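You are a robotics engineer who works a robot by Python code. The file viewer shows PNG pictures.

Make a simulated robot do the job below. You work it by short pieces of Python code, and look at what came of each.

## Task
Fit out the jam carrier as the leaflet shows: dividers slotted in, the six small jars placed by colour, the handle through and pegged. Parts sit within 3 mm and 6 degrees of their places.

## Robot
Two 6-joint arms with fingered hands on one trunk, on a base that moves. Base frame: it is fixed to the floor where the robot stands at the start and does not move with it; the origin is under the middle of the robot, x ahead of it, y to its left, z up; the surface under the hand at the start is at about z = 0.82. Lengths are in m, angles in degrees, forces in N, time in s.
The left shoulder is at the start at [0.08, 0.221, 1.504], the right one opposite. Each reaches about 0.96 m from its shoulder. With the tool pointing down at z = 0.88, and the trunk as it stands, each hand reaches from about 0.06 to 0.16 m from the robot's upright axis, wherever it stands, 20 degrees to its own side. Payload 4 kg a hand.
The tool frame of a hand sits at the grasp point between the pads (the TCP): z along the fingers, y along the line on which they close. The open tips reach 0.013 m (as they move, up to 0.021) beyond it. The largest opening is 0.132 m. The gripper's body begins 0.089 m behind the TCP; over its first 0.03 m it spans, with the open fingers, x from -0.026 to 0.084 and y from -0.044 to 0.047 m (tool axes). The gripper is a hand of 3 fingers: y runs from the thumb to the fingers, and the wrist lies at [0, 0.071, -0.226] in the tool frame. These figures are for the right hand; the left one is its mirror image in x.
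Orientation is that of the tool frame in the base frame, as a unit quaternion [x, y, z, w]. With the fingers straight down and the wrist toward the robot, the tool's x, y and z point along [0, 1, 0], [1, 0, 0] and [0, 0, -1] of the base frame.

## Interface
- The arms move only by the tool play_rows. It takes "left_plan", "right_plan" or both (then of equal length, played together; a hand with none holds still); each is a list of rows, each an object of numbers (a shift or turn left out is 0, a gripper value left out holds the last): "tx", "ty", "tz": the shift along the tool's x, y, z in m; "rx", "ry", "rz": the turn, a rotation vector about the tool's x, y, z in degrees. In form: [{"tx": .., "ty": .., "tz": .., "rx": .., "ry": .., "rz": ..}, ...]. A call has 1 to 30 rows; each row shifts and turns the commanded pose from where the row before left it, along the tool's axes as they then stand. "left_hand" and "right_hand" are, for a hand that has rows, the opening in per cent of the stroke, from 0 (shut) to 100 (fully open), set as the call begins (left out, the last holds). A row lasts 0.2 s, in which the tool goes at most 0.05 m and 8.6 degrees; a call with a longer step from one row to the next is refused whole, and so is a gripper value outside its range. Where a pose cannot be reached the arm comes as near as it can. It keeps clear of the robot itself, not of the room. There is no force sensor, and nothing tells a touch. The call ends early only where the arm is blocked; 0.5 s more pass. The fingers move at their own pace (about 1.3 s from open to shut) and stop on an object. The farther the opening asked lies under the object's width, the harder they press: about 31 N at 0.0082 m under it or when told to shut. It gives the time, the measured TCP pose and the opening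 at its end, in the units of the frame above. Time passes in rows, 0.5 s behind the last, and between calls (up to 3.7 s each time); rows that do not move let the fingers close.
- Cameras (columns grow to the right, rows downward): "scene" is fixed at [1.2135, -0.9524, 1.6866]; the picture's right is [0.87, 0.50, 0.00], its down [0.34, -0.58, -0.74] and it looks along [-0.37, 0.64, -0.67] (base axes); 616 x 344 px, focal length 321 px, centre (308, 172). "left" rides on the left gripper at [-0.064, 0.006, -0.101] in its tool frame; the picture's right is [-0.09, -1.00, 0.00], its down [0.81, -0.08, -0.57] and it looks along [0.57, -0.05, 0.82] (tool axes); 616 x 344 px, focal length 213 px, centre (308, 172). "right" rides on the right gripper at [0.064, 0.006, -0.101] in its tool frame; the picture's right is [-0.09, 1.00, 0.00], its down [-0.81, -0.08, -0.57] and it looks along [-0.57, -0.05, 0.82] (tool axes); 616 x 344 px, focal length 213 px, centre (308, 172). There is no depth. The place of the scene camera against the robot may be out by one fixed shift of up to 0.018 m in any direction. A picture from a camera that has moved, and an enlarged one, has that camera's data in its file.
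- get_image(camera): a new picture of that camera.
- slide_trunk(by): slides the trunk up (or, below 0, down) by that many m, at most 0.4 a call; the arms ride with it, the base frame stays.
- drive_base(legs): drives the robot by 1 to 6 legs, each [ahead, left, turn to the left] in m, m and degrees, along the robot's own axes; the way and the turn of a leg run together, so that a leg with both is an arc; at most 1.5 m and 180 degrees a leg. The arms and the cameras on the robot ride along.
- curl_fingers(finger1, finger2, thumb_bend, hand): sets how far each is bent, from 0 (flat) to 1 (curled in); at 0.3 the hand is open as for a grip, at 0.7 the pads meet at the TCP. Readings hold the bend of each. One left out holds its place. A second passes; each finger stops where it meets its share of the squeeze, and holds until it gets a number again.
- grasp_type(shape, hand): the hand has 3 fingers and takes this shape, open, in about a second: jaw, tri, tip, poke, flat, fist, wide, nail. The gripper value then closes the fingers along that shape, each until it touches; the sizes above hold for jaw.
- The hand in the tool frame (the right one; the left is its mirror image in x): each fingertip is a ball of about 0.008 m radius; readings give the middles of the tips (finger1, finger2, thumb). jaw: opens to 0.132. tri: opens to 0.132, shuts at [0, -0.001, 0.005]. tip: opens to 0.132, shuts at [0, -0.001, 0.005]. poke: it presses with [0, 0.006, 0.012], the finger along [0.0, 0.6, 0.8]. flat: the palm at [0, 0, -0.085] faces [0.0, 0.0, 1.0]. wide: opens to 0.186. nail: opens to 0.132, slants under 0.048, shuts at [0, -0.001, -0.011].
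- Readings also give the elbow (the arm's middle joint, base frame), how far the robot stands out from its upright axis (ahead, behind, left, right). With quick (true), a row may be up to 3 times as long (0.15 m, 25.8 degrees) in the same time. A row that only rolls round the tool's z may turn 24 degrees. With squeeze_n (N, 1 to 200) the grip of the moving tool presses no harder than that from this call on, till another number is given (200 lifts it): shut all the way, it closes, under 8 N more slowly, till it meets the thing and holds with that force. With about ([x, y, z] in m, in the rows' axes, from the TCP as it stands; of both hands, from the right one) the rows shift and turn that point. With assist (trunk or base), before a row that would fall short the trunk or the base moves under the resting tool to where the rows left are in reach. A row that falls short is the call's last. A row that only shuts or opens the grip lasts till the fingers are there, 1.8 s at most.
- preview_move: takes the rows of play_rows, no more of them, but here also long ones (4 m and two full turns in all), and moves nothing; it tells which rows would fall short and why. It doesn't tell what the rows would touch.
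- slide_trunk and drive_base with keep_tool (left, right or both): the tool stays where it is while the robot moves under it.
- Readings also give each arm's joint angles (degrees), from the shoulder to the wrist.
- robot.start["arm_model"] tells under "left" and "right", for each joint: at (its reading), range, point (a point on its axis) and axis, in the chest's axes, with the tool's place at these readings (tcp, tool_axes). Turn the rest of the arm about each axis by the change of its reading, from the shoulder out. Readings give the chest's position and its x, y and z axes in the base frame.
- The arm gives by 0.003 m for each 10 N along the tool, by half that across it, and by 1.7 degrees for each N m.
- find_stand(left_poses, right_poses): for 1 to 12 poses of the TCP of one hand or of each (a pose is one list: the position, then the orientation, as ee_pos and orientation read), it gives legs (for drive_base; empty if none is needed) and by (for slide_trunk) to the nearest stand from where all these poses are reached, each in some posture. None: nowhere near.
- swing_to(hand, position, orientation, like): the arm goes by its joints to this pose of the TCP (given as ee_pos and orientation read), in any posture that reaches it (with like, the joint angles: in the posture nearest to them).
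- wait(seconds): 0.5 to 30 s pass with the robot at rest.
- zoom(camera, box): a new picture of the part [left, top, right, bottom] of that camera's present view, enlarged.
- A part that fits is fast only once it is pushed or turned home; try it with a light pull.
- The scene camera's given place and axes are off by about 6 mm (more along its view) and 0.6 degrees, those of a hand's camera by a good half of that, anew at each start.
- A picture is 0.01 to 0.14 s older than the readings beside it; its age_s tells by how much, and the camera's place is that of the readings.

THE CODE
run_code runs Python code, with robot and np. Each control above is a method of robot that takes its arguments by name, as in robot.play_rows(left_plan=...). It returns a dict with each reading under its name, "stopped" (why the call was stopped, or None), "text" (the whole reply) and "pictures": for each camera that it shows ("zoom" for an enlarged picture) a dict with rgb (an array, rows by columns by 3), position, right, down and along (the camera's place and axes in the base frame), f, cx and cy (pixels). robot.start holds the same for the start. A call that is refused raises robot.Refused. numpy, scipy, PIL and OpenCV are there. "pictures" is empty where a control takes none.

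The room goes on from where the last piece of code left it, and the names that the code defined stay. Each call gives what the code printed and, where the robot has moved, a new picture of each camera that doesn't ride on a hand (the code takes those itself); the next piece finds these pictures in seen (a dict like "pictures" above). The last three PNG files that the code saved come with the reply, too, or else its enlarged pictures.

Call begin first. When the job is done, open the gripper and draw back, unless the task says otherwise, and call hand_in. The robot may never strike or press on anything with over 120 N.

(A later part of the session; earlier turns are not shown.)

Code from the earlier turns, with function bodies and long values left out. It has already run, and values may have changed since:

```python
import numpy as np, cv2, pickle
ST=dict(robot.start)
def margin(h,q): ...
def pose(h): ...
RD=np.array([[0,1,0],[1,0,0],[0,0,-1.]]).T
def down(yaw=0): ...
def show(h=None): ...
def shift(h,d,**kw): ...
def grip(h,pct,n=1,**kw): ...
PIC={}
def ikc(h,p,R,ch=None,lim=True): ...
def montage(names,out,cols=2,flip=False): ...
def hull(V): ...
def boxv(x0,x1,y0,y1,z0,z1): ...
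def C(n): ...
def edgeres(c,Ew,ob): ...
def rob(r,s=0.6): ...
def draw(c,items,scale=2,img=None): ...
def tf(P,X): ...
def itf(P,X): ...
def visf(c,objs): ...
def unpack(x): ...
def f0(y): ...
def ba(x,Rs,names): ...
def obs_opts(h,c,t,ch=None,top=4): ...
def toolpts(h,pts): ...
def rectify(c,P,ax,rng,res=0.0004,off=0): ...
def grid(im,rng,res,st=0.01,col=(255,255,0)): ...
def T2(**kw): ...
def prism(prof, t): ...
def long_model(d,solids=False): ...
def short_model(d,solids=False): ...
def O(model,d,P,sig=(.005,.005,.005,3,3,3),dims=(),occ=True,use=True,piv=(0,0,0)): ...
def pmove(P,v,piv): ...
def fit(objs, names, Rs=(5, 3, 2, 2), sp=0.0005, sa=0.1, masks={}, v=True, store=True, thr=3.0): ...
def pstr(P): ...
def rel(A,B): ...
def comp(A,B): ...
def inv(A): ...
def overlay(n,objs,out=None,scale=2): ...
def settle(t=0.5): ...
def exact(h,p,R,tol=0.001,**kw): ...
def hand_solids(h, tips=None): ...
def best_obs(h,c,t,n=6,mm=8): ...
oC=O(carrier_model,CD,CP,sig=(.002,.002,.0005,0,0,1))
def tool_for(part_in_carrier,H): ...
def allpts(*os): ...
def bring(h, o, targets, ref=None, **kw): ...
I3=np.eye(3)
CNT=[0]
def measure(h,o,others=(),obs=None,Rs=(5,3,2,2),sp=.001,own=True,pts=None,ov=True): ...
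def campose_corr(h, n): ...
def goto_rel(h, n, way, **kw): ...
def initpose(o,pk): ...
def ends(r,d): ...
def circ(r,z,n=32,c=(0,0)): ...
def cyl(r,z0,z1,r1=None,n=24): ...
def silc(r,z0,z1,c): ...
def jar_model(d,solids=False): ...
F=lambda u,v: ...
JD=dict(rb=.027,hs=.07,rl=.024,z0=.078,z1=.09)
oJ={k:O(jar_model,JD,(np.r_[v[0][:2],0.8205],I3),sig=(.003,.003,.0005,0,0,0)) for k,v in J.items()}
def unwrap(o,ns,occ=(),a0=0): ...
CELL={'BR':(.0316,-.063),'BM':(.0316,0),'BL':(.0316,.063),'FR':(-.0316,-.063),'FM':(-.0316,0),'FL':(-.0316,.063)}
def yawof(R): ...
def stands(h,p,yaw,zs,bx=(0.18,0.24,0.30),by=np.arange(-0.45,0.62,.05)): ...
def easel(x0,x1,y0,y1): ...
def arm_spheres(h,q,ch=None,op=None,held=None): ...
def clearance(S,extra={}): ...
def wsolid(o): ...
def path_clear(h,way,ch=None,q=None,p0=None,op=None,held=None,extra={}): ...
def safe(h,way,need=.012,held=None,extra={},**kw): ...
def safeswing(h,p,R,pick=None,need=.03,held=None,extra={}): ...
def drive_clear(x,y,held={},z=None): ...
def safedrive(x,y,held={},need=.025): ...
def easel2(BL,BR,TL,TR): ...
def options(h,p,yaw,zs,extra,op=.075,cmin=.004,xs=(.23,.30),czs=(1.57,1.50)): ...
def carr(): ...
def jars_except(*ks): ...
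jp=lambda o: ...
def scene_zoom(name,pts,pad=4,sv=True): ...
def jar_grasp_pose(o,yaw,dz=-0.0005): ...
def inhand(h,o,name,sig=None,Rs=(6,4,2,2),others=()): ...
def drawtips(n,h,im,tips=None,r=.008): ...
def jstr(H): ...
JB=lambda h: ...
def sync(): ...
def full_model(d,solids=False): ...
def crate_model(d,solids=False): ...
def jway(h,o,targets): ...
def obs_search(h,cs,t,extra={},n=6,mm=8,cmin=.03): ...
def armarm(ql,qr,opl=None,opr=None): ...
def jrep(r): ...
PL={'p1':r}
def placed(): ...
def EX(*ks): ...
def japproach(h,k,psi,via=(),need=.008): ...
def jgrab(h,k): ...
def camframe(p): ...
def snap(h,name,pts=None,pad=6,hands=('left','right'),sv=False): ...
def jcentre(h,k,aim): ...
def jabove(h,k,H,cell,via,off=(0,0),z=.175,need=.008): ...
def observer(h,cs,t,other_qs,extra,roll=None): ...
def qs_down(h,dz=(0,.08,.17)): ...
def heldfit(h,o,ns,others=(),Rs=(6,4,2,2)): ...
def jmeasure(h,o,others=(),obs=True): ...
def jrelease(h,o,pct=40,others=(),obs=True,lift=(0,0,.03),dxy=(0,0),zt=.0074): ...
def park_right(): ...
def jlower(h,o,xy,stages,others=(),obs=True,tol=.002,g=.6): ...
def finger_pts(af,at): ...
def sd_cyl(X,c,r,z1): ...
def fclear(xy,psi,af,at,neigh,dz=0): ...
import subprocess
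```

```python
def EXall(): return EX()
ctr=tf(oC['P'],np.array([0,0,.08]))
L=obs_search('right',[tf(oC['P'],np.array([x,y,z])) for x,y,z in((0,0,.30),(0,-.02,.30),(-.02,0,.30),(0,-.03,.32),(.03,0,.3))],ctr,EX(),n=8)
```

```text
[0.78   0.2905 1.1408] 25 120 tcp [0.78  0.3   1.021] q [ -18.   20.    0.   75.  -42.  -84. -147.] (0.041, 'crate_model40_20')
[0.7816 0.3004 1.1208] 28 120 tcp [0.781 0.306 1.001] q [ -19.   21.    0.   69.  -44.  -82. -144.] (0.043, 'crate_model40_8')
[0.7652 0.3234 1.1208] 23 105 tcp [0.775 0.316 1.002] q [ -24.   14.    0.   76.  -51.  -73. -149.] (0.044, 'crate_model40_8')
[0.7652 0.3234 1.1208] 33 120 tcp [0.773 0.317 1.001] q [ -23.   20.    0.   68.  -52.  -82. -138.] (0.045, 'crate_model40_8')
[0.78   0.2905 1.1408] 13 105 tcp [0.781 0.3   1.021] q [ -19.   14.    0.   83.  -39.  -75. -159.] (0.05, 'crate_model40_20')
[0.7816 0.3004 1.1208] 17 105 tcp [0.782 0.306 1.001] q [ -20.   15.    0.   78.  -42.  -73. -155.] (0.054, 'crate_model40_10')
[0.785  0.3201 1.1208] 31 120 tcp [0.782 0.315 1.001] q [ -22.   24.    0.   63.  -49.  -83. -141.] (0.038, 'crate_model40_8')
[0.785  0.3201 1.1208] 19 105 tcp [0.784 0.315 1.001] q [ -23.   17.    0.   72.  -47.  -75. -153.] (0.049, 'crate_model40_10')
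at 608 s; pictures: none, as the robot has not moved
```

```python
o=L[0]
print(armarm(o[4],np.array(ST['left_joint angles']),opr=.132))
p,R=pose('right')
safe('right',[(p+[0,-.01,.03],R),(o[2]+[0,0,.03],o[3])],extra=EX(),need=.02,grip=100,step=.03); settle()
snap('right','k2r',allpts(oC),pad=3); snap('left','k2l',allpts(oC),pad=3)
for k in oJ:
    if k in PL: oJ[k]['sig']=np.array([.002,.002,.0005,.1,.1,0])
fit([oC]+placed(),['k2r','k2l','k1r','k1lz'],sp=.001,sa=.12,Rs=(6,4,2,2))
for k in PL:
    PL[k]=rel(oC['P'],oJ[k]['P']); print(k,jrep(PL[k]))
overlay('k2r',[oC]+placed(),'oc');
```

```text
0.137
clear (0.047, 'crate_model40_8') margin 21
right at [0.7792 0.3032 1.0511] err mm [-0.5  2.8 -0.3] deg [-0.1  0.1 -0. ] open 0.1318 q [ -18.   19.    0.   81.  -42.  -88. -151.] t 609.6
fit [('k2r', 693, 0.31), ('k2l', 690, 0.23), ('k1r', 462, 0.33), ('k1lz', 683, 0.24)] {}
   crate_model [784.7 320.3 821.2] mm  ypr [-9.63  0.    0.  ] sd [0.26 0.26 0.13 0.   0.   0.06]
   jar_model [806.7 252.2 829.2] mm  ypr [-9.55 -0.11  0.1 ] sd [0.28 0.28 0.16 0.   0.   0.  ]
   jar_model [816.2 314.1 829.3] mm  ypr [-9.58 -0.01  0.25] sd [0.27 0.27 0.16 0.   0.   0.  ]
   jar_model [826.2 374.9 829.2] mm  ypr [-10.05  -0.41   0.07] sd [0.28 0.28 0.18 0.   0.   0.  ]
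   jar_model [742.  264.7 829.2] mm  ypr [-9.66 -0.07  0.27] sd [0.29 0.29 0.17 0.   0.   0.  ]
   jar_model [754.  324.9 829.2] mm  ypr [-9.58 -0.1   0.27] sd [0.27 0.27 0.16 0.   0.   0.  ]
   jar_model [763.3 387.8 829.3] mm  ypr [-9.3  -0.2  -0.28] sd [0.27 0.27 0.15 0.   0.   0.  ]
p1 bottom [ 33.1 -63.4   8.1] top [ 33.  -63.6  89.3]
o1 bottom [32.1 -0.8  8.2] top [32.1 -1.1 89.4]
g2 bottom [31.8 60.8  8. ] top [31.2 60.7 89.2]
g1 bottom [-32.8 -61.9   8. ] top [-32.9 -62.3  89.2]
p2 bottom [-31.   -0.5   8. ] top [-31.1  -0.9  89.2]
o2 bottom [-32.4  63.    8.1] top [-32.7  63.4  89.3]
at 610 s; pictures: scene, oc.png
```

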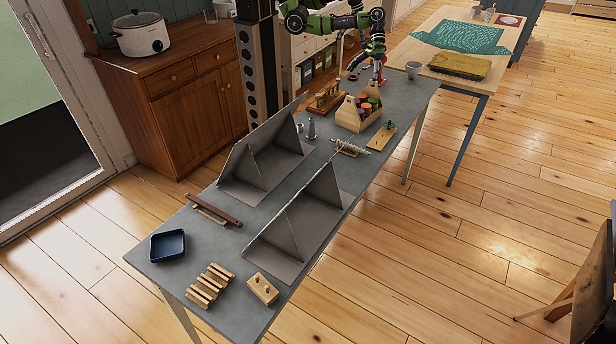

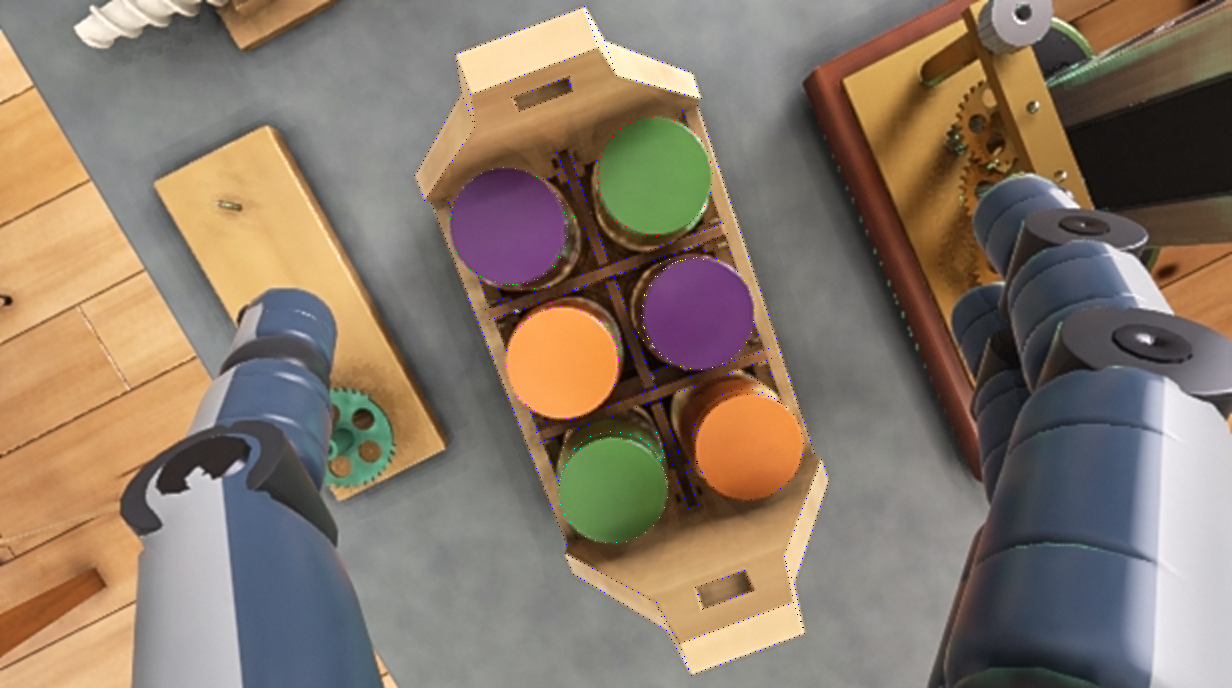

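```python
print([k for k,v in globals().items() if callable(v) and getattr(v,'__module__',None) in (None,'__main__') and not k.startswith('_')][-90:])
og=oJ['g2']; top=tf(og['P'],np.array([0,0,JD['z1']]))
for yaw in (140,150,160,170,180,190,200):
    R=down(yaw)
    for s in ikc('right',top,R):
        if s[6]<0 and s[5]<0:
            print(yaw,np.round(s),margin('right',s).round(),clearance(arm_spheres('right',s,op=.054),EX('g2')),armarm(s,np.array(ST['left_joint angles']),opr=.054))
```

```text
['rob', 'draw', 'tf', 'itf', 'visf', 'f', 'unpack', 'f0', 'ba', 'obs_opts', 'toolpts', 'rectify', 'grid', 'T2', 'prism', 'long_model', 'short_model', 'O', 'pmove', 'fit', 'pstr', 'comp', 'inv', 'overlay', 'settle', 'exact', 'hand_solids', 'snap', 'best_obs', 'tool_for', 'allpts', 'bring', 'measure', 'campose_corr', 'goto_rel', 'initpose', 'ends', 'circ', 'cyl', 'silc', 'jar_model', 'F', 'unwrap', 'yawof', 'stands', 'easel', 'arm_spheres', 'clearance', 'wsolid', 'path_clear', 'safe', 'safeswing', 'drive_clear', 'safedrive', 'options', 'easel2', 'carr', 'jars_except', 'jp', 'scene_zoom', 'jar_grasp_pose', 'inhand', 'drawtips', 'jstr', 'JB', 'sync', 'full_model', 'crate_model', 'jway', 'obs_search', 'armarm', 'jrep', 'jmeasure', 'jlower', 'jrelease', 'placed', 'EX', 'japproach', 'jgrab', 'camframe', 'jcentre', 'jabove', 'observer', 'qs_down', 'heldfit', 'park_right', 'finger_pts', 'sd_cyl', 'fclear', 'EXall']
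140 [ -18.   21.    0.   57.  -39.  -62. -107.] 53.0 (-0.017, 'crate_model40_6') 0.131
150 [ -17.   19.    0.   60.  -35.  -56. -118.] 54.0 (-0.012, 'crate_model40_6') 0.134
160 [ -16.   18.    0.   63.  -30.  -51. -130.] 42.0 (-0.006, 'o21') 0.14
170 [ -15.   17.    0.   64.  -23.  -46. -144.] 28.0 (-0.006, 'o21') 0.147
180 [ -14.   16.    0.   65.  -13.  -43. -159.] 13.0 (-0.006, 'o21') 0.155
at 610 s; pictures: none, as the robot has not moved
```

```python
print(subprocess.run('ls /workdir/runs | head -3; ls /workdir/runs | wc -l; grep -rl "BL" /workdir/runs | head',shell=True,capture_output=True,text=True).stdout)
```

```text
start0
1
/workdir/runs/start0/ob2.png
/workdir/runs/start0/g5.png
/workdir/runs/start0/a1.png
/workdir/runs/start0/z6.png
/workdir/runs/start0/.link/in69
/workdir/runs/start0/.link/out68
/workdir/runs/start0/.link/in120
/workdir/runs/start0/.link/in94
/workdir/runs/start0/.link/in70
/workdir/runs/start0/.link/in95
at 610 s; pictures: none, as the robot has not moved
```

```python
neigh=[PL[k][0][:2] for k in PL if k!='g2']
xy=PL['g2'][0][:2]
for psi in range(150,216,5):
    print(psi,'open37',fclear(xy,psi,.0295,.0341,neigh),'open42',fclear(xy,psi,.033,.0372,neigh),'shut at goal',fclear(np.array(CELL['BL']),psi,.027,.030,neigh), 'high',fclear(xy,psi,.033,.0372,neigh,dz=.002))
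```

```text
150 open37 (-4.5, -14.2) open42 (-6.1, -14.9) shut at goal (-2.6, -14.9) high (-5.5, -14.9)
155 open37 (-5.3, -11.8) open42 (-7.1, -12.7) shut at goal (-3.5, -12.4) high (-6.3, -12.7)
160 open37 (-5.6, -11.1) open42 (-7.5, -11.6) shut at goal (-3.8, -11.6) high (-6.6, -11.9)
165 open37 (-5.3, -7.0) open42 (-7.2, -7.6) shut at goal (-3.6, -8.8) high (-6.4, -7.6)
170 open37 (-4.4, -2.7) open42 (-6.2, -3.1) shut at goal (-3.0, -4.6) high (-5.7, -3.1)
175 open37 (-3.0, 1.8) open42 (-5.7, 1.6) shut at goal (-2.2, -0.2) high (-4.1, 1.6)
180 open37 (-2.8, 6.5) open42 (-5.4, 6.5) shut at goal (-0.6, 4.3) high (-3.7, 6.5)
185 open37 (-4.1, 10.5) open42 (-6.2, 10.8) shut at goal (-2.1, 8.1) high (-5.4, 10.8)
190 open37 (-5.1, 14.6) open42 (-7.0, 15.2) shut at goal (-3.0, 12.0) high (-6.3, 15.2)
195 open37 (-5.5, 12.5) open42 (-7.5, 12.1) shut at goal (-3.6, 11.1) high (-6.6, 12.1)
200 open37 (-5.4, 9.6) open42 (-7.2, 9.1) shut at goal (-3.8, 8.5) high (-6.4, 9.1)
205 open37 (-4.8, 6.7) open42 (-6.2, 6.0) shut at goal (-3.5, 5.6) high (-5.8, 6.4)
210 open37 (-3.4, 4.4) open42 (-5.2, 3.5) shut at goal (-2.6, 3.6) high (-4.3, 3.5)
215 open37 (-1.5, 1.7) open42 (-3.0, 0.7) shut at goal (-1.2, 1.1) high (-2.2, 1.4)
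at 610 s; pictures: none, as the robot has not moved
```

```python
for dz in (.004,.005,.006):
    print(dz,[fclear(xy,180,a,a+.0045,neigh,dz=dz) for a in (.028,.030,.032)])
og=oJ['g2']; og['P']=comp(oC['P'],(np.array([.0313,.0607,.008]),I3)); og['piv']=np.zeros(3); og['sig']=np.array([.002,.002,.0003,0,0,0]); og.pop('H',None)
Rg=down(180+yawof(oC['P'][1])); top=tf(og['P'],np.array([0,0,JD['z1']]))
safe('right',[(top+[0,0,.13],Rg)],extra=EX('g2'),need=.015,grip=39,step=.025); settle()
def others_(k): return [oJ[j] for j in PL if j!=k]
snap('right','k3r'); snap('left','k3l',allpts(oC),pad=3); fit([oC]+placed(),['k3r','k3l'],sp=.001,sa=.12,Rs=(6,4,2,2),v=False)
top=tf(og['P'],np.array([0,0,JD['z1']]))
goto_rel('right','k3r',[(top+[0,0,.025],Rg)],step=.012)
r=jmeasure('right',og,others_('g2')); n='m%dc'%CNT[0]
print(jstr(rel(campose_corr('right',n),og['P'])),ST['right_fingertips'])
```

```text
0.004 [(0.8, 6.5), (-0.5, 6.5), (-2.0, 6.5)]
0.005 [(1.5, 6.5), (0.2, 6.5), (-1.3, 6.5)]
0.006 [(2.2, 6.5), (0.8, 6.5), (-0.7, 6.5)]
clear (0.041, 'crate_model40_10') margin 19
right at [0.8263 0.375  1.0396] err mm [ 0.6  0.1 -0.8] deg [ 0.1  0.2 -0.1] open 0.0555 q [ -15.   15.    0.   89.  -17.  -68. -154.] t 611.6
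right at [0.8252 0.3745 0.9356] err mm [ 0.1 -1.2  0.5] deg [ 0.  -0.1  0.3] open 0.0518 q [ -15.   15.    0.   72.  -20.  -51. -147.] t 614.3
m88 bottom [32.1 60.7  8.4] top [31.5 60.6 89.6] | carrier [784.8 319.9 821. ] mm  ypr [-9.63  0.    0.  ] 
lid top in tool [-0.5 -0.2 24. ] mm, tilt [-0.   0.3] [[0.0112, 0.0327, 0.0052], [-0.0118, 0.0343, 0.0045], [0.0001, -0.0353, 0.004]]
at 615 s; pictures: scene, oc.png, ob.png
```

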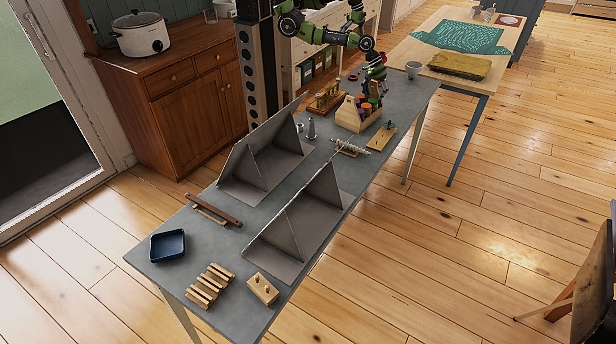

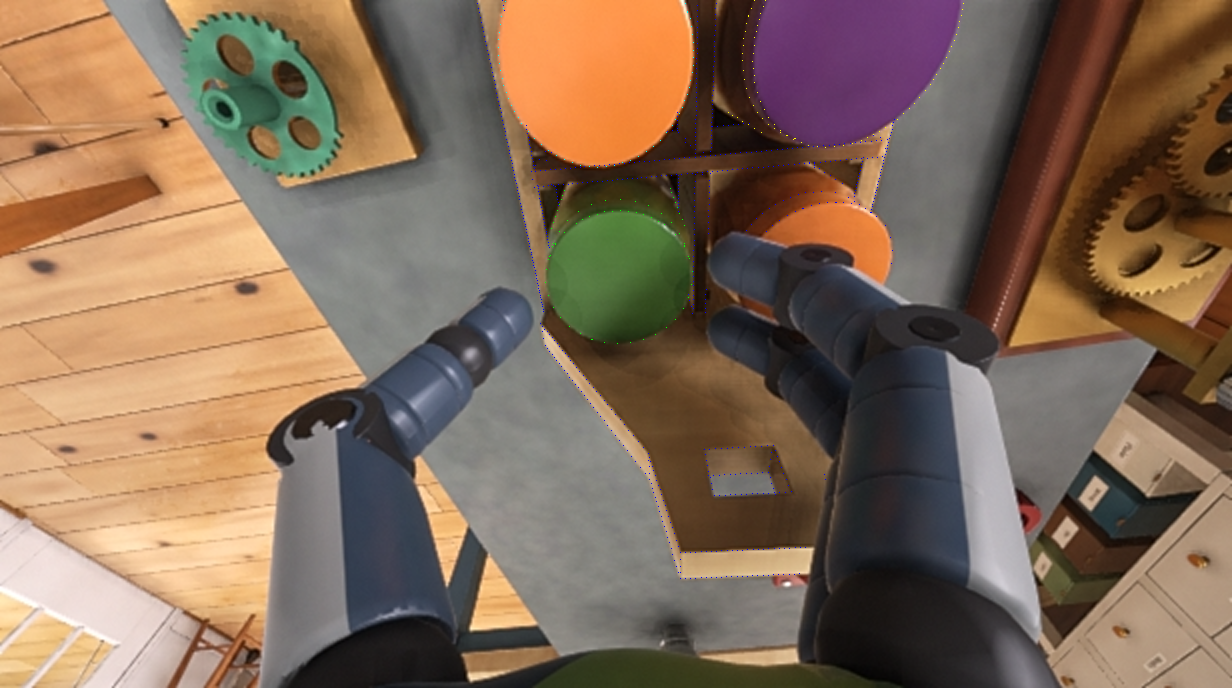

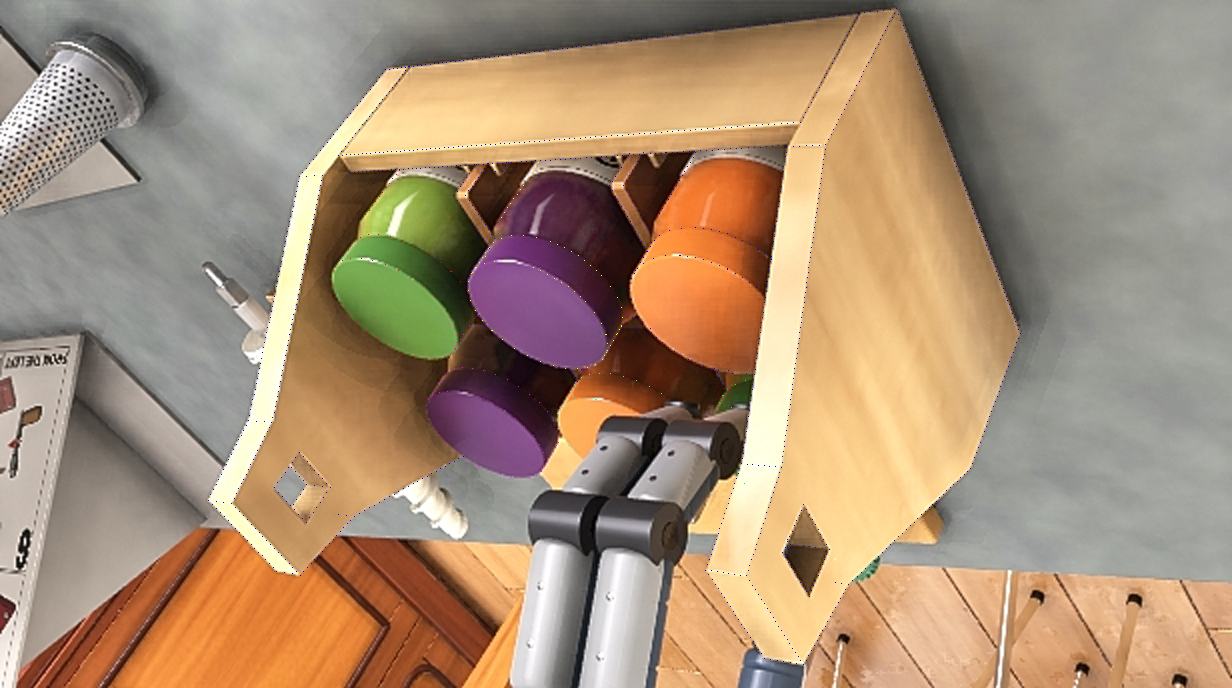

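```python
grip('right',36); settle()
H=rel(campose_corr('right',n),og['P']); d=tf(H,[0,0,JD['z1']])-np.array([0,.0012,.012])
shift('right',pose('right')[1]@d,step=.004); settle()
H=jcentre('right','g2',np.array([0,.0012,.012]))
d=tf(H,[0,0,JD['z1']])-np.array([0,.0012,.0055]); shift('right',pose('right')[1]@d,step=.002); settle()
r=jmeasure('right',og,others_('g2')); n='m%dc'%CNT[0]
print(jstr(rel(campose_corr('right',n),og['P'])),ST['right_fingertips'],jrep(rel(oC['P'],oJ['o2']['P'])))
overlay(n[:-1]+'d',[oC]+placed(),'ob');
```

```text
right open 0.0482 bend [0.56, 0.56, 0.55] tips [[0.0121, 0.0303, 0.0051], [-0.0116, 0.0322, 0.005], [0.0, -0.0334, 0.0043]] None
right at [0.8257 0.3742 0.9231] err mm [-1.  -0.4 -0.5] deg [0. 0. 0.] open 0.0485 q [ -15.   15.    0.   69.  -21.  -49. -146.] t 617.4
lid top in tool [-0.1  0.6 12.2] mm, tilt [0.1 0.4]
right at [0.8273 0.3739 0.9186] err mm [ 0.7 -0.3  1.9] deg [0. 0. 0.] open 0.0488 q [ -15.   16.    0.   67.  -22.  -48. -145.] t 619.0
m90 bottom [32.1 60.7  8.5] top [31.5 60.6 89.7] | carrier [784.6 320.2 821.3] mm  ypr [-9.63  0.    0.  ] 
lid top in tool [0.9 1.8 5.5] mm, tilt [-0.   0.4] [[0.0118, 0.0322, 0.0045], [-0.0113, 0.0313, 0.0041], [0.0, -0.0334, 0.0043]] bottom [-32.5  63.2   8.1] top [-32.8  63.6  89.3]
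at 620 s; pictures: scene, oc.png, ob.png
```

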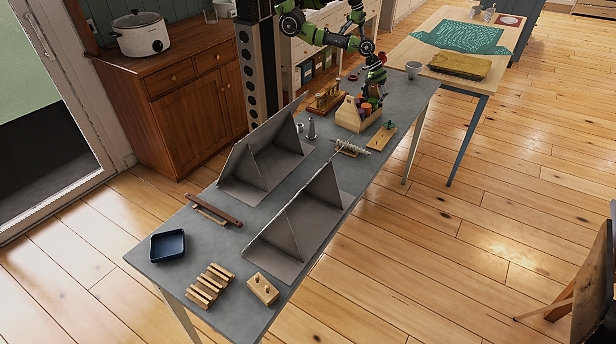

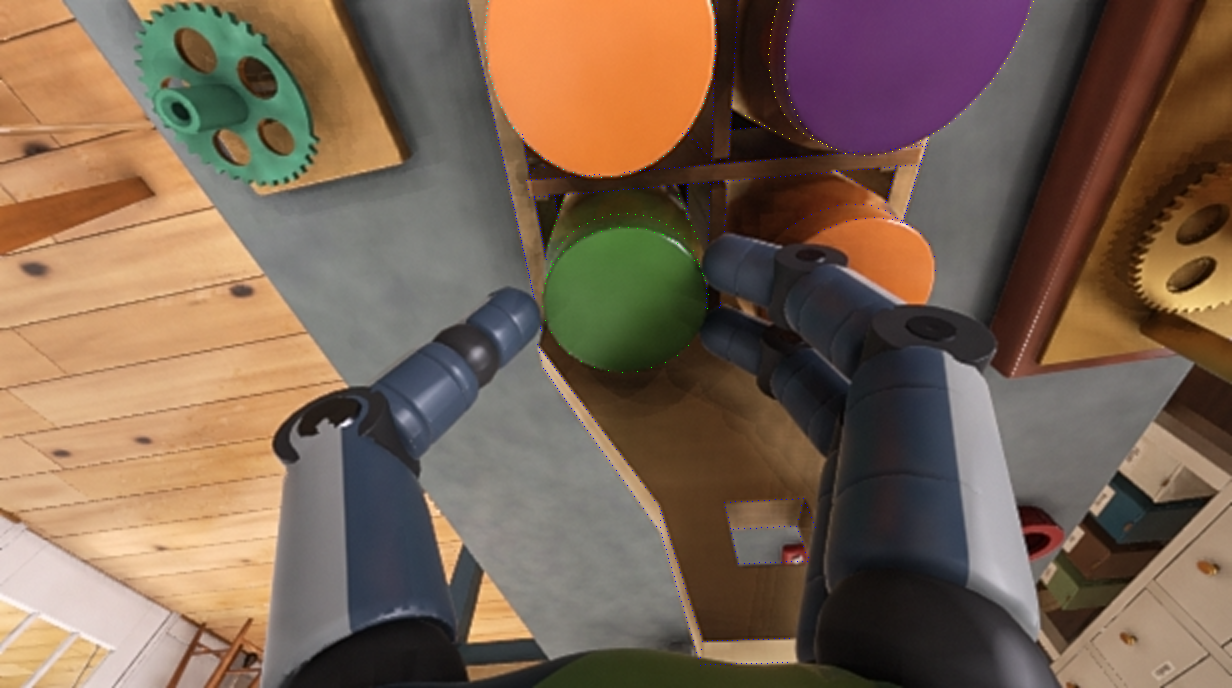

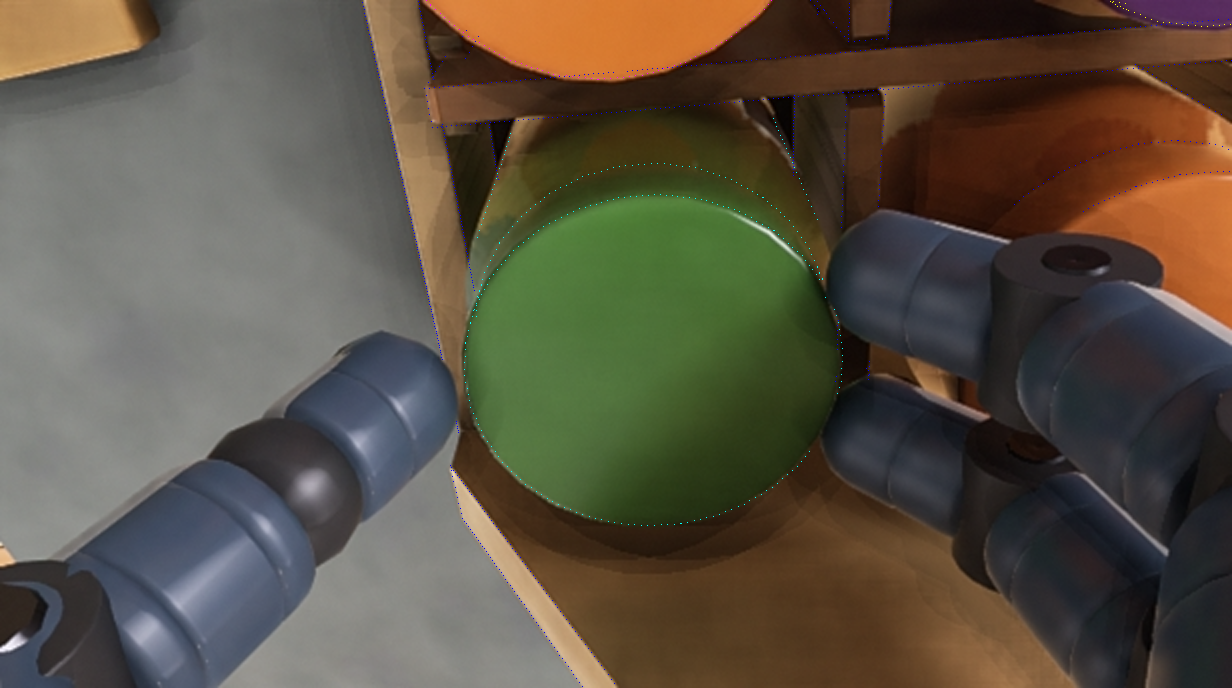

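```python
shift('right',[0,0,-.001],step=.001,grip=34,squeeze_n=8); settle()
grip('right',0,squeeze_n=10); settle()
og['piv']=np.array([0,0,.076]); og['sig']=np.array([.002,.002,.001,1,1,0])
r=jmeasure('right',og,others_('g2')); n='m%dc'%CNT[0]
og['H']=rel(campose_corr('right',n),og['P'])
print(jstr(og['H']),ST['right_fingertips'],jrep(rel(oC['P'],oJ['o2']['P'])))
overlay(n[:-1]+'d',[oC]+placed(),'ob');
```

```text
right at [0.8275 0.374  0.9168] err mm [ 0.1 -0.1 -0.7] deg [-0.1 -0.1  0. ] open 0.0448 q [ -15.   16.    0.   66.  -22.  -47. -145.] t 620.2
right open 0.0432 bend [0.57, 0.57, 0.57] tips [[0.0118, 0.0298, 0.005], [-0.0121, 0.0297, 0.0054], [0.0001, -0.0286, 0.0037]] None
m91 bottom [32.8 59.7  9.1] top [32.  60.4 90.2] | carrier [784.6 319.8 821.2] mm  ypr [-9.66  0.    0.  ] 
lid top in tool [1.1 2.1 3.6] mm, tilt [-0.5  0.5] [[0.0118, 0.0298, 0.005], [-0.0121, 0.0297, 0.0054], [0.0001, -0.0286, 0.0037]] bottom [-32.5  63.3   8.2] top [-32.8  63.7  89.4]
at 623 s; pictures: scene, oc.png, ob.png
```

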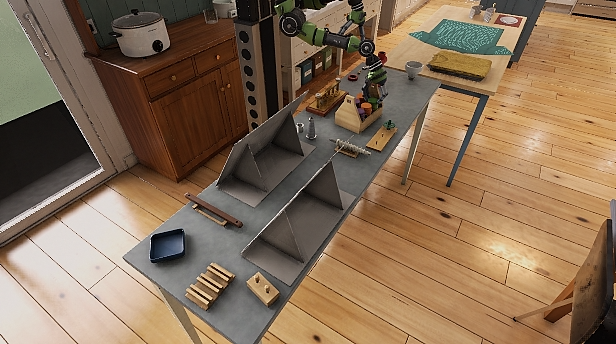

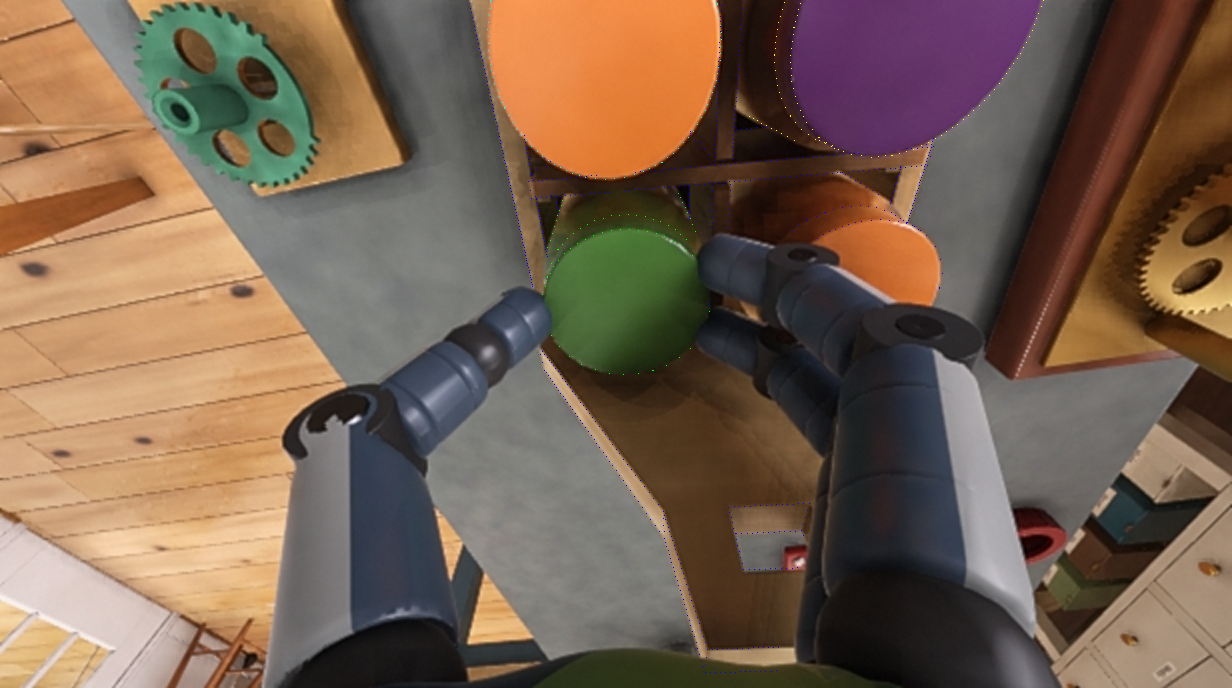

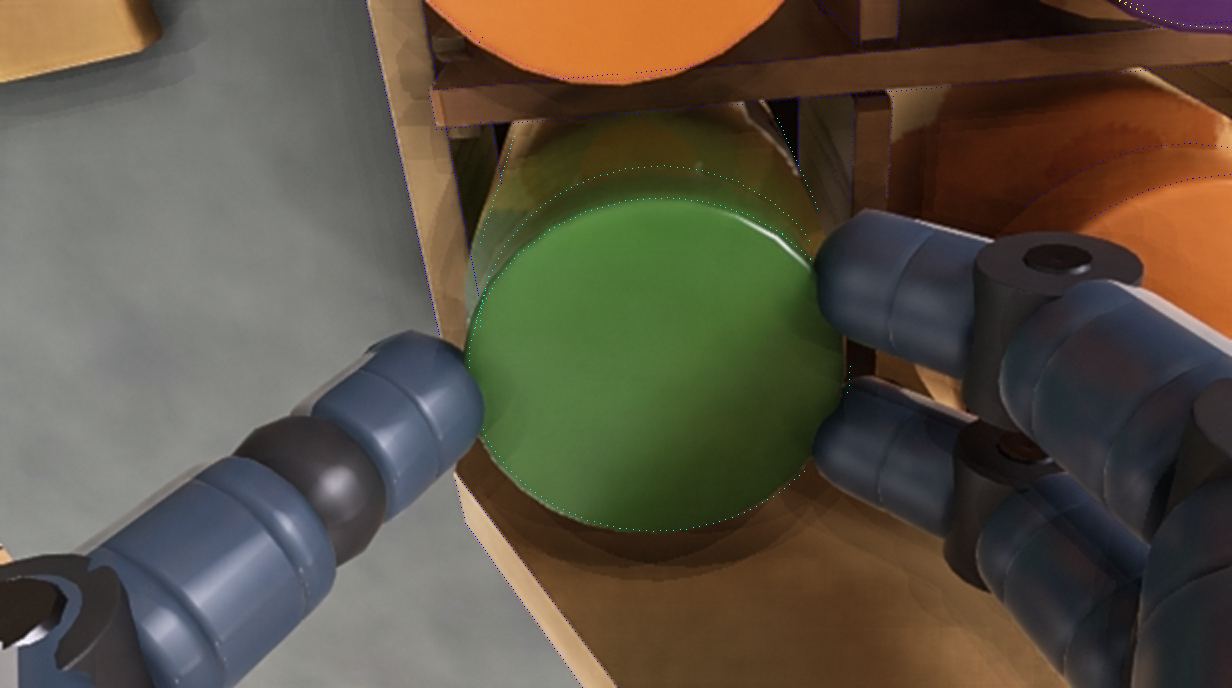

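```python
Rc=oC['P'][1]
shift('right',[0,0,.0025],step=.001,v=False); shift('right',Rc@np.array([-.0002,.0026,0]),step=.001); settle()
og['sig']=np.array([.002,.002,.0015,.5,.5,0])
r=jmeasure('right',og,others_('g2')); n='m%dc'%CNT[0]
print(ST['right_fingertips'],jrep(rel(oC['P'],oJ['o2']['P'])))
overlay(n[:-1]+'d',[oC]+placed(),'ob');
```

```text
right at [0.8282 0.3764 0.9192] err mm [-0.5 -0.9  0.2] deg [ 0.1  0.1 -0. ] open 0.0432 q [ -15.   16.    0.   67.  -22.  -48. -145.] t 624.5
m92 bottom [32.3 61.7 11.5] top [31.4 62.6 92.7] | carrier [784.6 319.7 821.1] mm  ypr [-9.62  0.    0.  ] lid top in tool [1.1 2.1 3.6] mm, tilt [-0.6  0.5]
[[0.0118, 0.0298, 0.005], [-0.0121, 0.0297, 0.0054], [0.0001, -0.0286, 0.0037]] bottom [-32.4  63.2   8.1] top [-32.7  63.6  89.3]
at 625 s; pictures: scene, oc.png, ob.png
```

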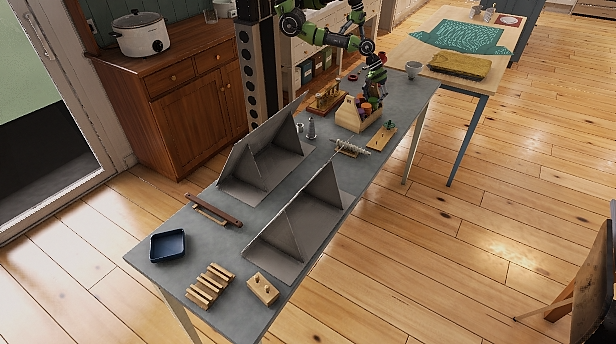

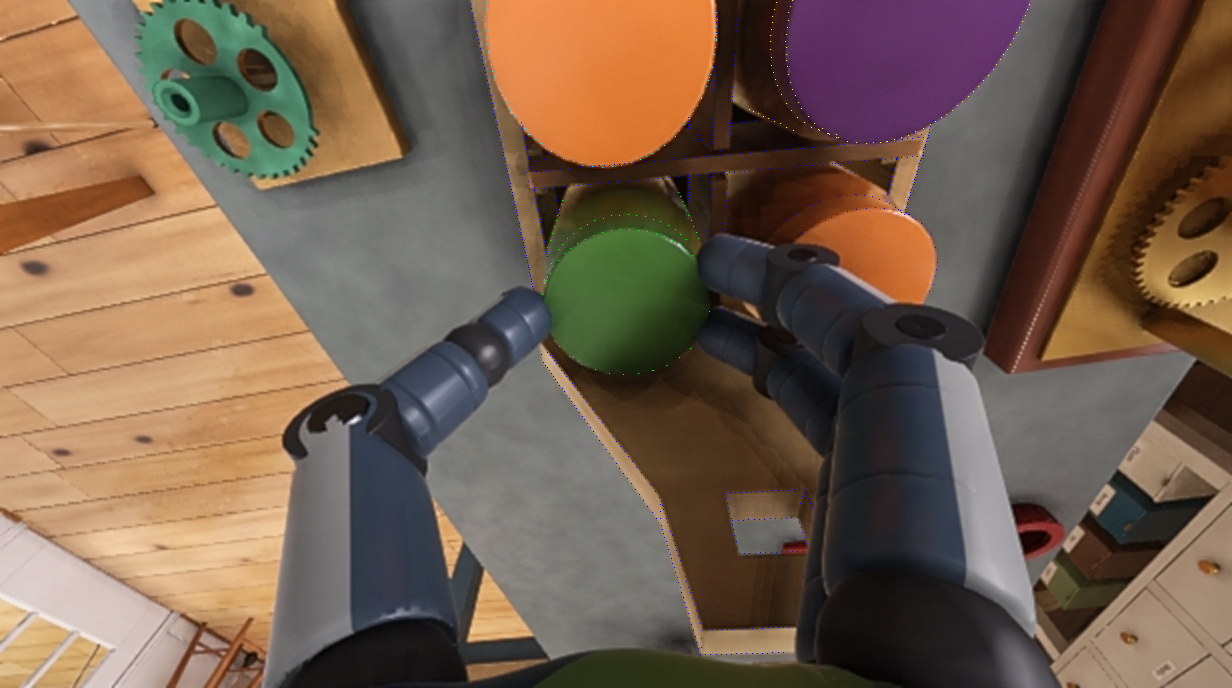

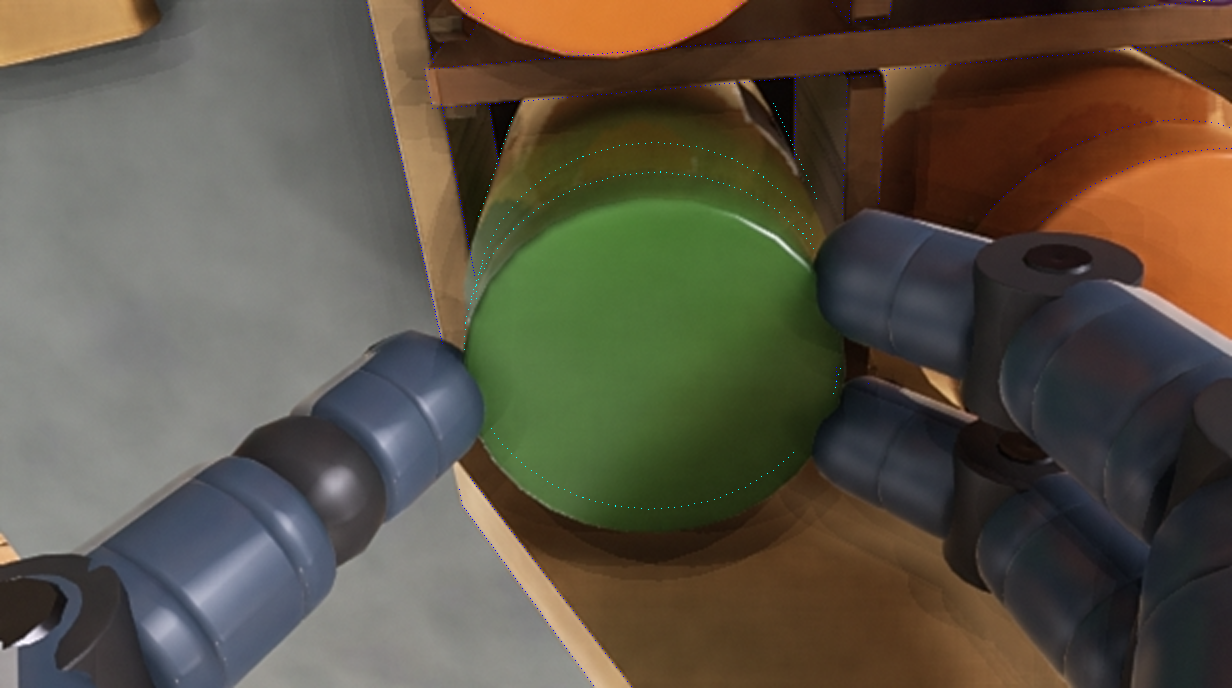

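```python
shift('right',Rc@np.array([0,.0005,-.0026]),step=.001); settle()
grip('right',36,squeeze_n=20); settle(); og.pop('H',None)
shift('right',[0,0,.012],step=.003,v=False); shift('right',Rc@np.array([0,-.004,.03]),step=.008); settle()
PL['g2']=(np.array([.0315,.063,.008]),I3); placed()
for k in PL: oJ[k]['sig']=np.array([.002,.002,.0003,0,0,0]); oJ[k]['piv']=np.zeros(3); PL[k]=(PL[k][0]*[1,1,0]+[0,0,.008]+PL[k][1][:,2]*[.07,.07,0],I3)
snap('right','k4r'); 
p,R=pose('right'); o=L[0]
safe('right',[(p+[0,-.005,.09],R),(o[2]+[0,0,.03],o[3])],extra=EX(),need=.005,step=.025); grip('right',100); settle()
snap('right','k5r',allpts(oC),pad=3); snap('left','k5l',allpts(oC),pad=3)
fit([oC]+placed(),['k5r','k5l','k4r'],sp=.001,sa=.12,Rs=(6,4,2,2),v=False)
for k in PL:
    PL[k]=rel(oC['P'],oJ[k]['P']); print(k,jrep(PL[k]))
print(pstr(oC['P']))
overlay('k5r',[oC]+placed(),'oc');
```

```text
right at [0.8276 0.3777 0.9148] err mm [-0.5  0.5 -2. ] deg [-0.1 -0.1  0. ] open 0.0434 q [ -15.   16.    0.   66.  -22.  -47. -145.] t 625.9
right open 0.0464 bend [0.56, 0.56, 0.56] tips [[0.0121, 0.0323, 0.0052], [-0.0116, 0.0313, 0.0046], [-0.0002, -0.0322, 0.0043]] None
right at [0.827  0.3746 0.9589] err mm [-0.1  2.7  1.5] deg [0. 0. 0.] open 0.0477 q [ -15.   15.    0.   76.  -20.  -54. -149.] t 630.3
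clear (0.009, 'crate_model40_8') margin 17
right at [0.7813 0.3004 1.0507] err mm [ 1.6 -0.  -0.7] deg [-0.1 -0.   0.1] open 0.0477 q [ -18.   19.    0.   81.  -42.  -88. -151.] t 633.0
right open 0.1318 bend [0.3, 0.3, 0.3] tips [[0.0127, 0.0737, 0.005], [-0.0119, 0.0731, 0.0058], [-0.0009, -0.0749, 0.0036]] None
p1 bottom [ 33.  -63.5   8.1] top [ 33.  -63.5  89.3]
o1 bottom [32.  -0.9  8.3] top [32.  -0.9 89.5]
g2 bottom [31.4 62.2  8.1] top [31.4 62.2 89.3]
g1 bottom [-32.8 -62.3   8. ] top [-32.8 -62.3  89.2]
p2 bottom [-30.9  -0.6   8.1] top [-30.9  -0.6  89.3]
o2 bottom [-32.6  63.4   8.1] top [-32.6  63.4  89.3]
[784.5 319.7 821. ] mm  ypr [-9.67  0.    0.  ]
at 636 s; pictures: scene, oc.png
```

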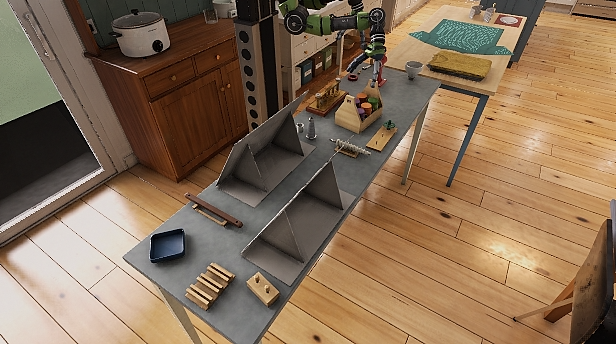

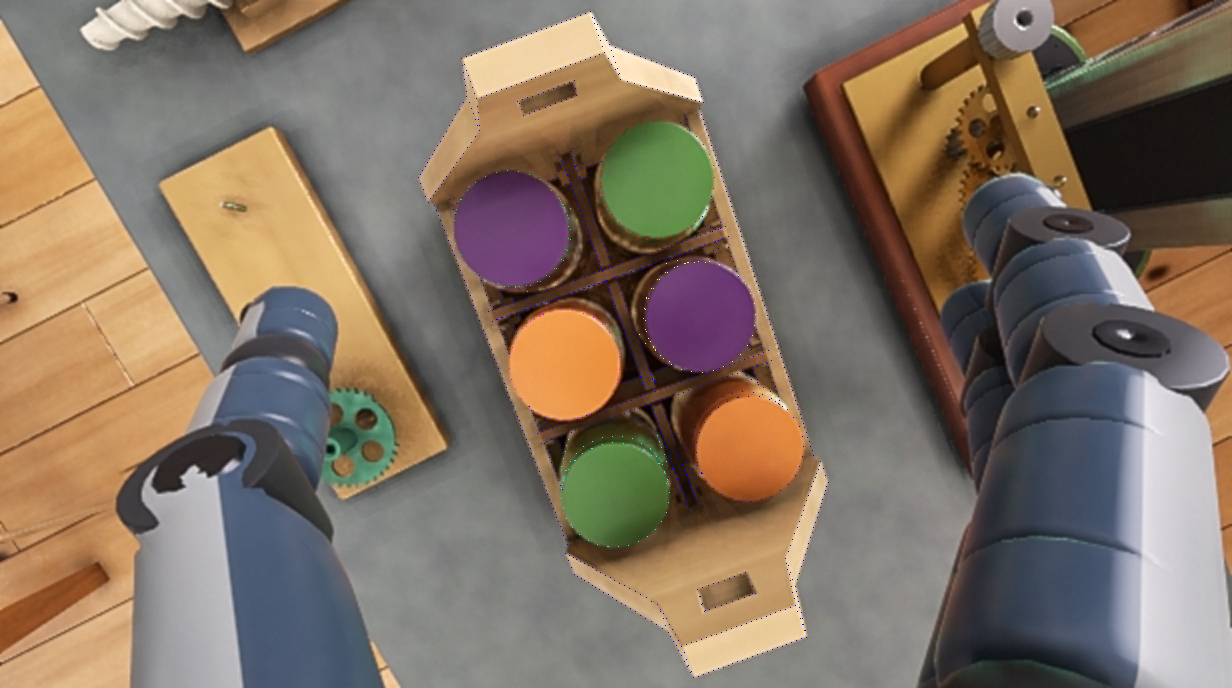

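```python
x0,y0,_=ST['robot x, y, heading']
p,R=pose('right')
safe('right',[(p+[0,0,.06],R),([x0+.48,y0-.28,1.21],down(130))],extra=EX(),need=.02)
p,R=pose('left'); print(p,yawof(R@RD.T),R[:,2])
safe('left',[(p+[0,0.02,.07],R),([x0+.48,y0+.26,1.21],down(222))],extra=EX(),need=.02)
safedrive(0.20,-0.30); show()
print([k for k in PIC if not k[0] in 'mjk'])
```

```text
clear (0.064, 'crate_model40_20') margin 9
right at [0.6963 0.1934 1.2095] err mm [-0.4 -3.  -0.5] deg [ 0.3 -0.1 -0. ] open 0.1318 q [   2.    8.    0.  130.  -30. -106. -148.] t 637.7
[0.6028 0.579  1.08  ] -132.21648857965977 [ 0.0035 -0.4981 -0.8671]
clear (0.06, 'mill') margin 7
left at [0.6969 0.7358 1.21  ] err mm [ 0.2 -0.6  0. ] deg [ 0.2  0.1 -0.3] open 0.1319 q [  -2.    8.    0.  130.  -27. -105. -152.] t 639.7
drive clear [(0.082, 'near easel'), (0.082, 'near easel')]
base [0.1999, -0.2917, 0.5] None t 644.2
left p [ 0.6823 -0.0344  1.2099] z [ 0. -0. -1.] y [-0.746 -0.666  0.   ] open 0.1319 q [  -2.    8.    0.  130.  -27. -105. -151.]
right p [ 0.6814 -0.5763  1.2104] z [ 0.001  0.003 -1.   ] y [-0.643  0.766  0.001] open 0.1318 q [   2.    8.    0.  130.  -30. -106. -148.]
['v1', 'v2', 'z1', 'z2', 'z3', 'z4', 'z5', 'z6', 'v3', 'z7', 'z8', 'z9', 's1', 's2', 'cr0', 'cr0f', 'cr1', 'cr1f', 'cr2', 'cr2f', 'cr3', 'cr3f', 'cr4', 'cr4f', 'cl0', 'cl0f', 'cl1', 'cl1f', 'cl2', 'cl2f', 'cl3', 'cl3f', 'cl4', 'cl4f', 'f_jaw45', 'f_jaw15', 'f_jaw0', 'f_tri10', 'f_tip10', 'f_nail15', 'rk0', 'rk0f', 'rk1', 'rk1f', 'rk2', 'rk2f', 'rk2z', 'g0', 'g1', 'g2', 'g3', 'g4', 'g5', 'a0', 'a1', 'a2', 'a3', 'h0', 'h1', 'h2', 'h3', 'h4', 'h5', 'h6', 'h7', 'h8', 'h9', 'sc']
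at 644 s; pictures: scene
```

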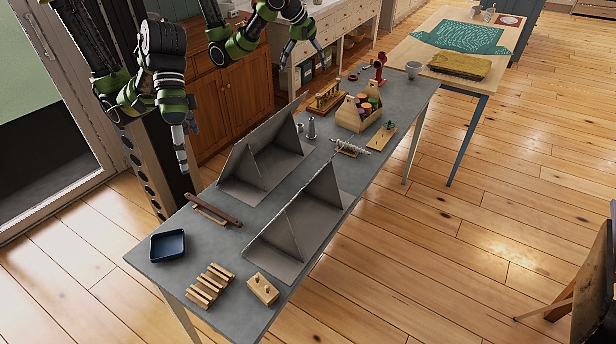

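```python
HB=boxv(.41,.72,-.54,-.44,.82,.87)
scene_zoom('hs0',HB)
snap('right','n0',sv=True)
for nm in ('z1','z2','z3','z4','z5','z6','z7','z8','z9'): print(nm,PIC[nm]['cam'],PIC[nm]['f'])
montage(['z1','z2','z3','z4','z5','z6','z7','z8','z9'],'lf',cols=3)
L=obs_search('right',[(.57,-.60,1.10),(.57,-.50,1.12),(.50,-.56,1.10),(.64,-.56,1.1)],np.array([.57,-.49,.85]),{},n=12)
```

```text
z1 right 772.6
z2 right 772.6
z3 right 1094.6
z4 right 1183.1
z5 right 864.1
z6 right 1183.1
z7 left 719.1
z8 left 719.1
z9 left 1313.5
(0.57, -0.6, 1.1) 17 60 tcp [ 0.565 -0.554  0.989] q [   1.   -4.    0.  102.  -25.  -98. -143.] (0.05, 'near easel')
(0.57, -0.6, 1.1) 21 45 tcp [ 0.566 -0.555  0.989] q [  -1.   -9.    0.  108.  -24.  -89. -151.] (0.039, 'near easel')
(0.64, -0.56, 1.1) 16 90 tcp [ 0.605 -0.533  0.989] q [  -8.    6.    0.   88.  -31.  -99. -153.] (0.036, 'near easel')
(0.5, -0.56, 1.1) 23 15 tcp [ 0.527 -0.531  0.987] q [ -10.  -18.    0.  115.  -35.  -92. -124.] (0.067, 'near easel')
(0.5, -0.56, 1.1) 15 30 tcp [ 0.526 -0.53   0.987] q [  -5.  -14.    0.  112.  -31. -100. -119.] (0.05, 'near easel')
(0.5, -0.56, 1.1) 30 0 tcp [ 0.528 -0.533  0.987] q [ -15.  -22.    0.  117.  -38.  -82. -129.] (0.073, 'near easel')
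(0.64, -0.56, 1.1) 9 75 tcp [ 0.606 -0.534  0.988] q [ -10.    1.    0.   96.  -28.  -91. -163.] (0.036, 'near easel')
(0.57, -0.6, 1.1) 11 30 tcp [ 0.567 -0.556  0.989] q [  -2.  -14.    0.  113.  -21.  -78. -161.] (0.054, 'near easel')
(0.5, -0.56, 1.1) 28 -15 tcp [ 0.529 -0.533  0.987] q [ -19.  -27.    0.  119.  -42.  -71. -133.] (0.062, 'near easel')
(0.5, -0.56, 1.1) 27 -30 tcp [ 0.53  -0.534  0.987] q [ -21.  -32.    0.  120.  -45.  -58. -138.] (0.074, 'near easel')
(0.5, -0.56, 1.1) 26 -45 tcp [ 0.531 -0.534  0.987] q [ -21.  -37.    0.  121.  -47.  -44. -143.] (0.075, 'near easel')
(0.5, -0.56, 1.1) 17 -60 tcp [ 0.533 -0.534  0.988] q [ -17.  -42.    0.  120.  -45.  -26. -155.] (0.084, 'near easel')
at 644 s; pictures: hs0.png, n0.png, lf.png
```

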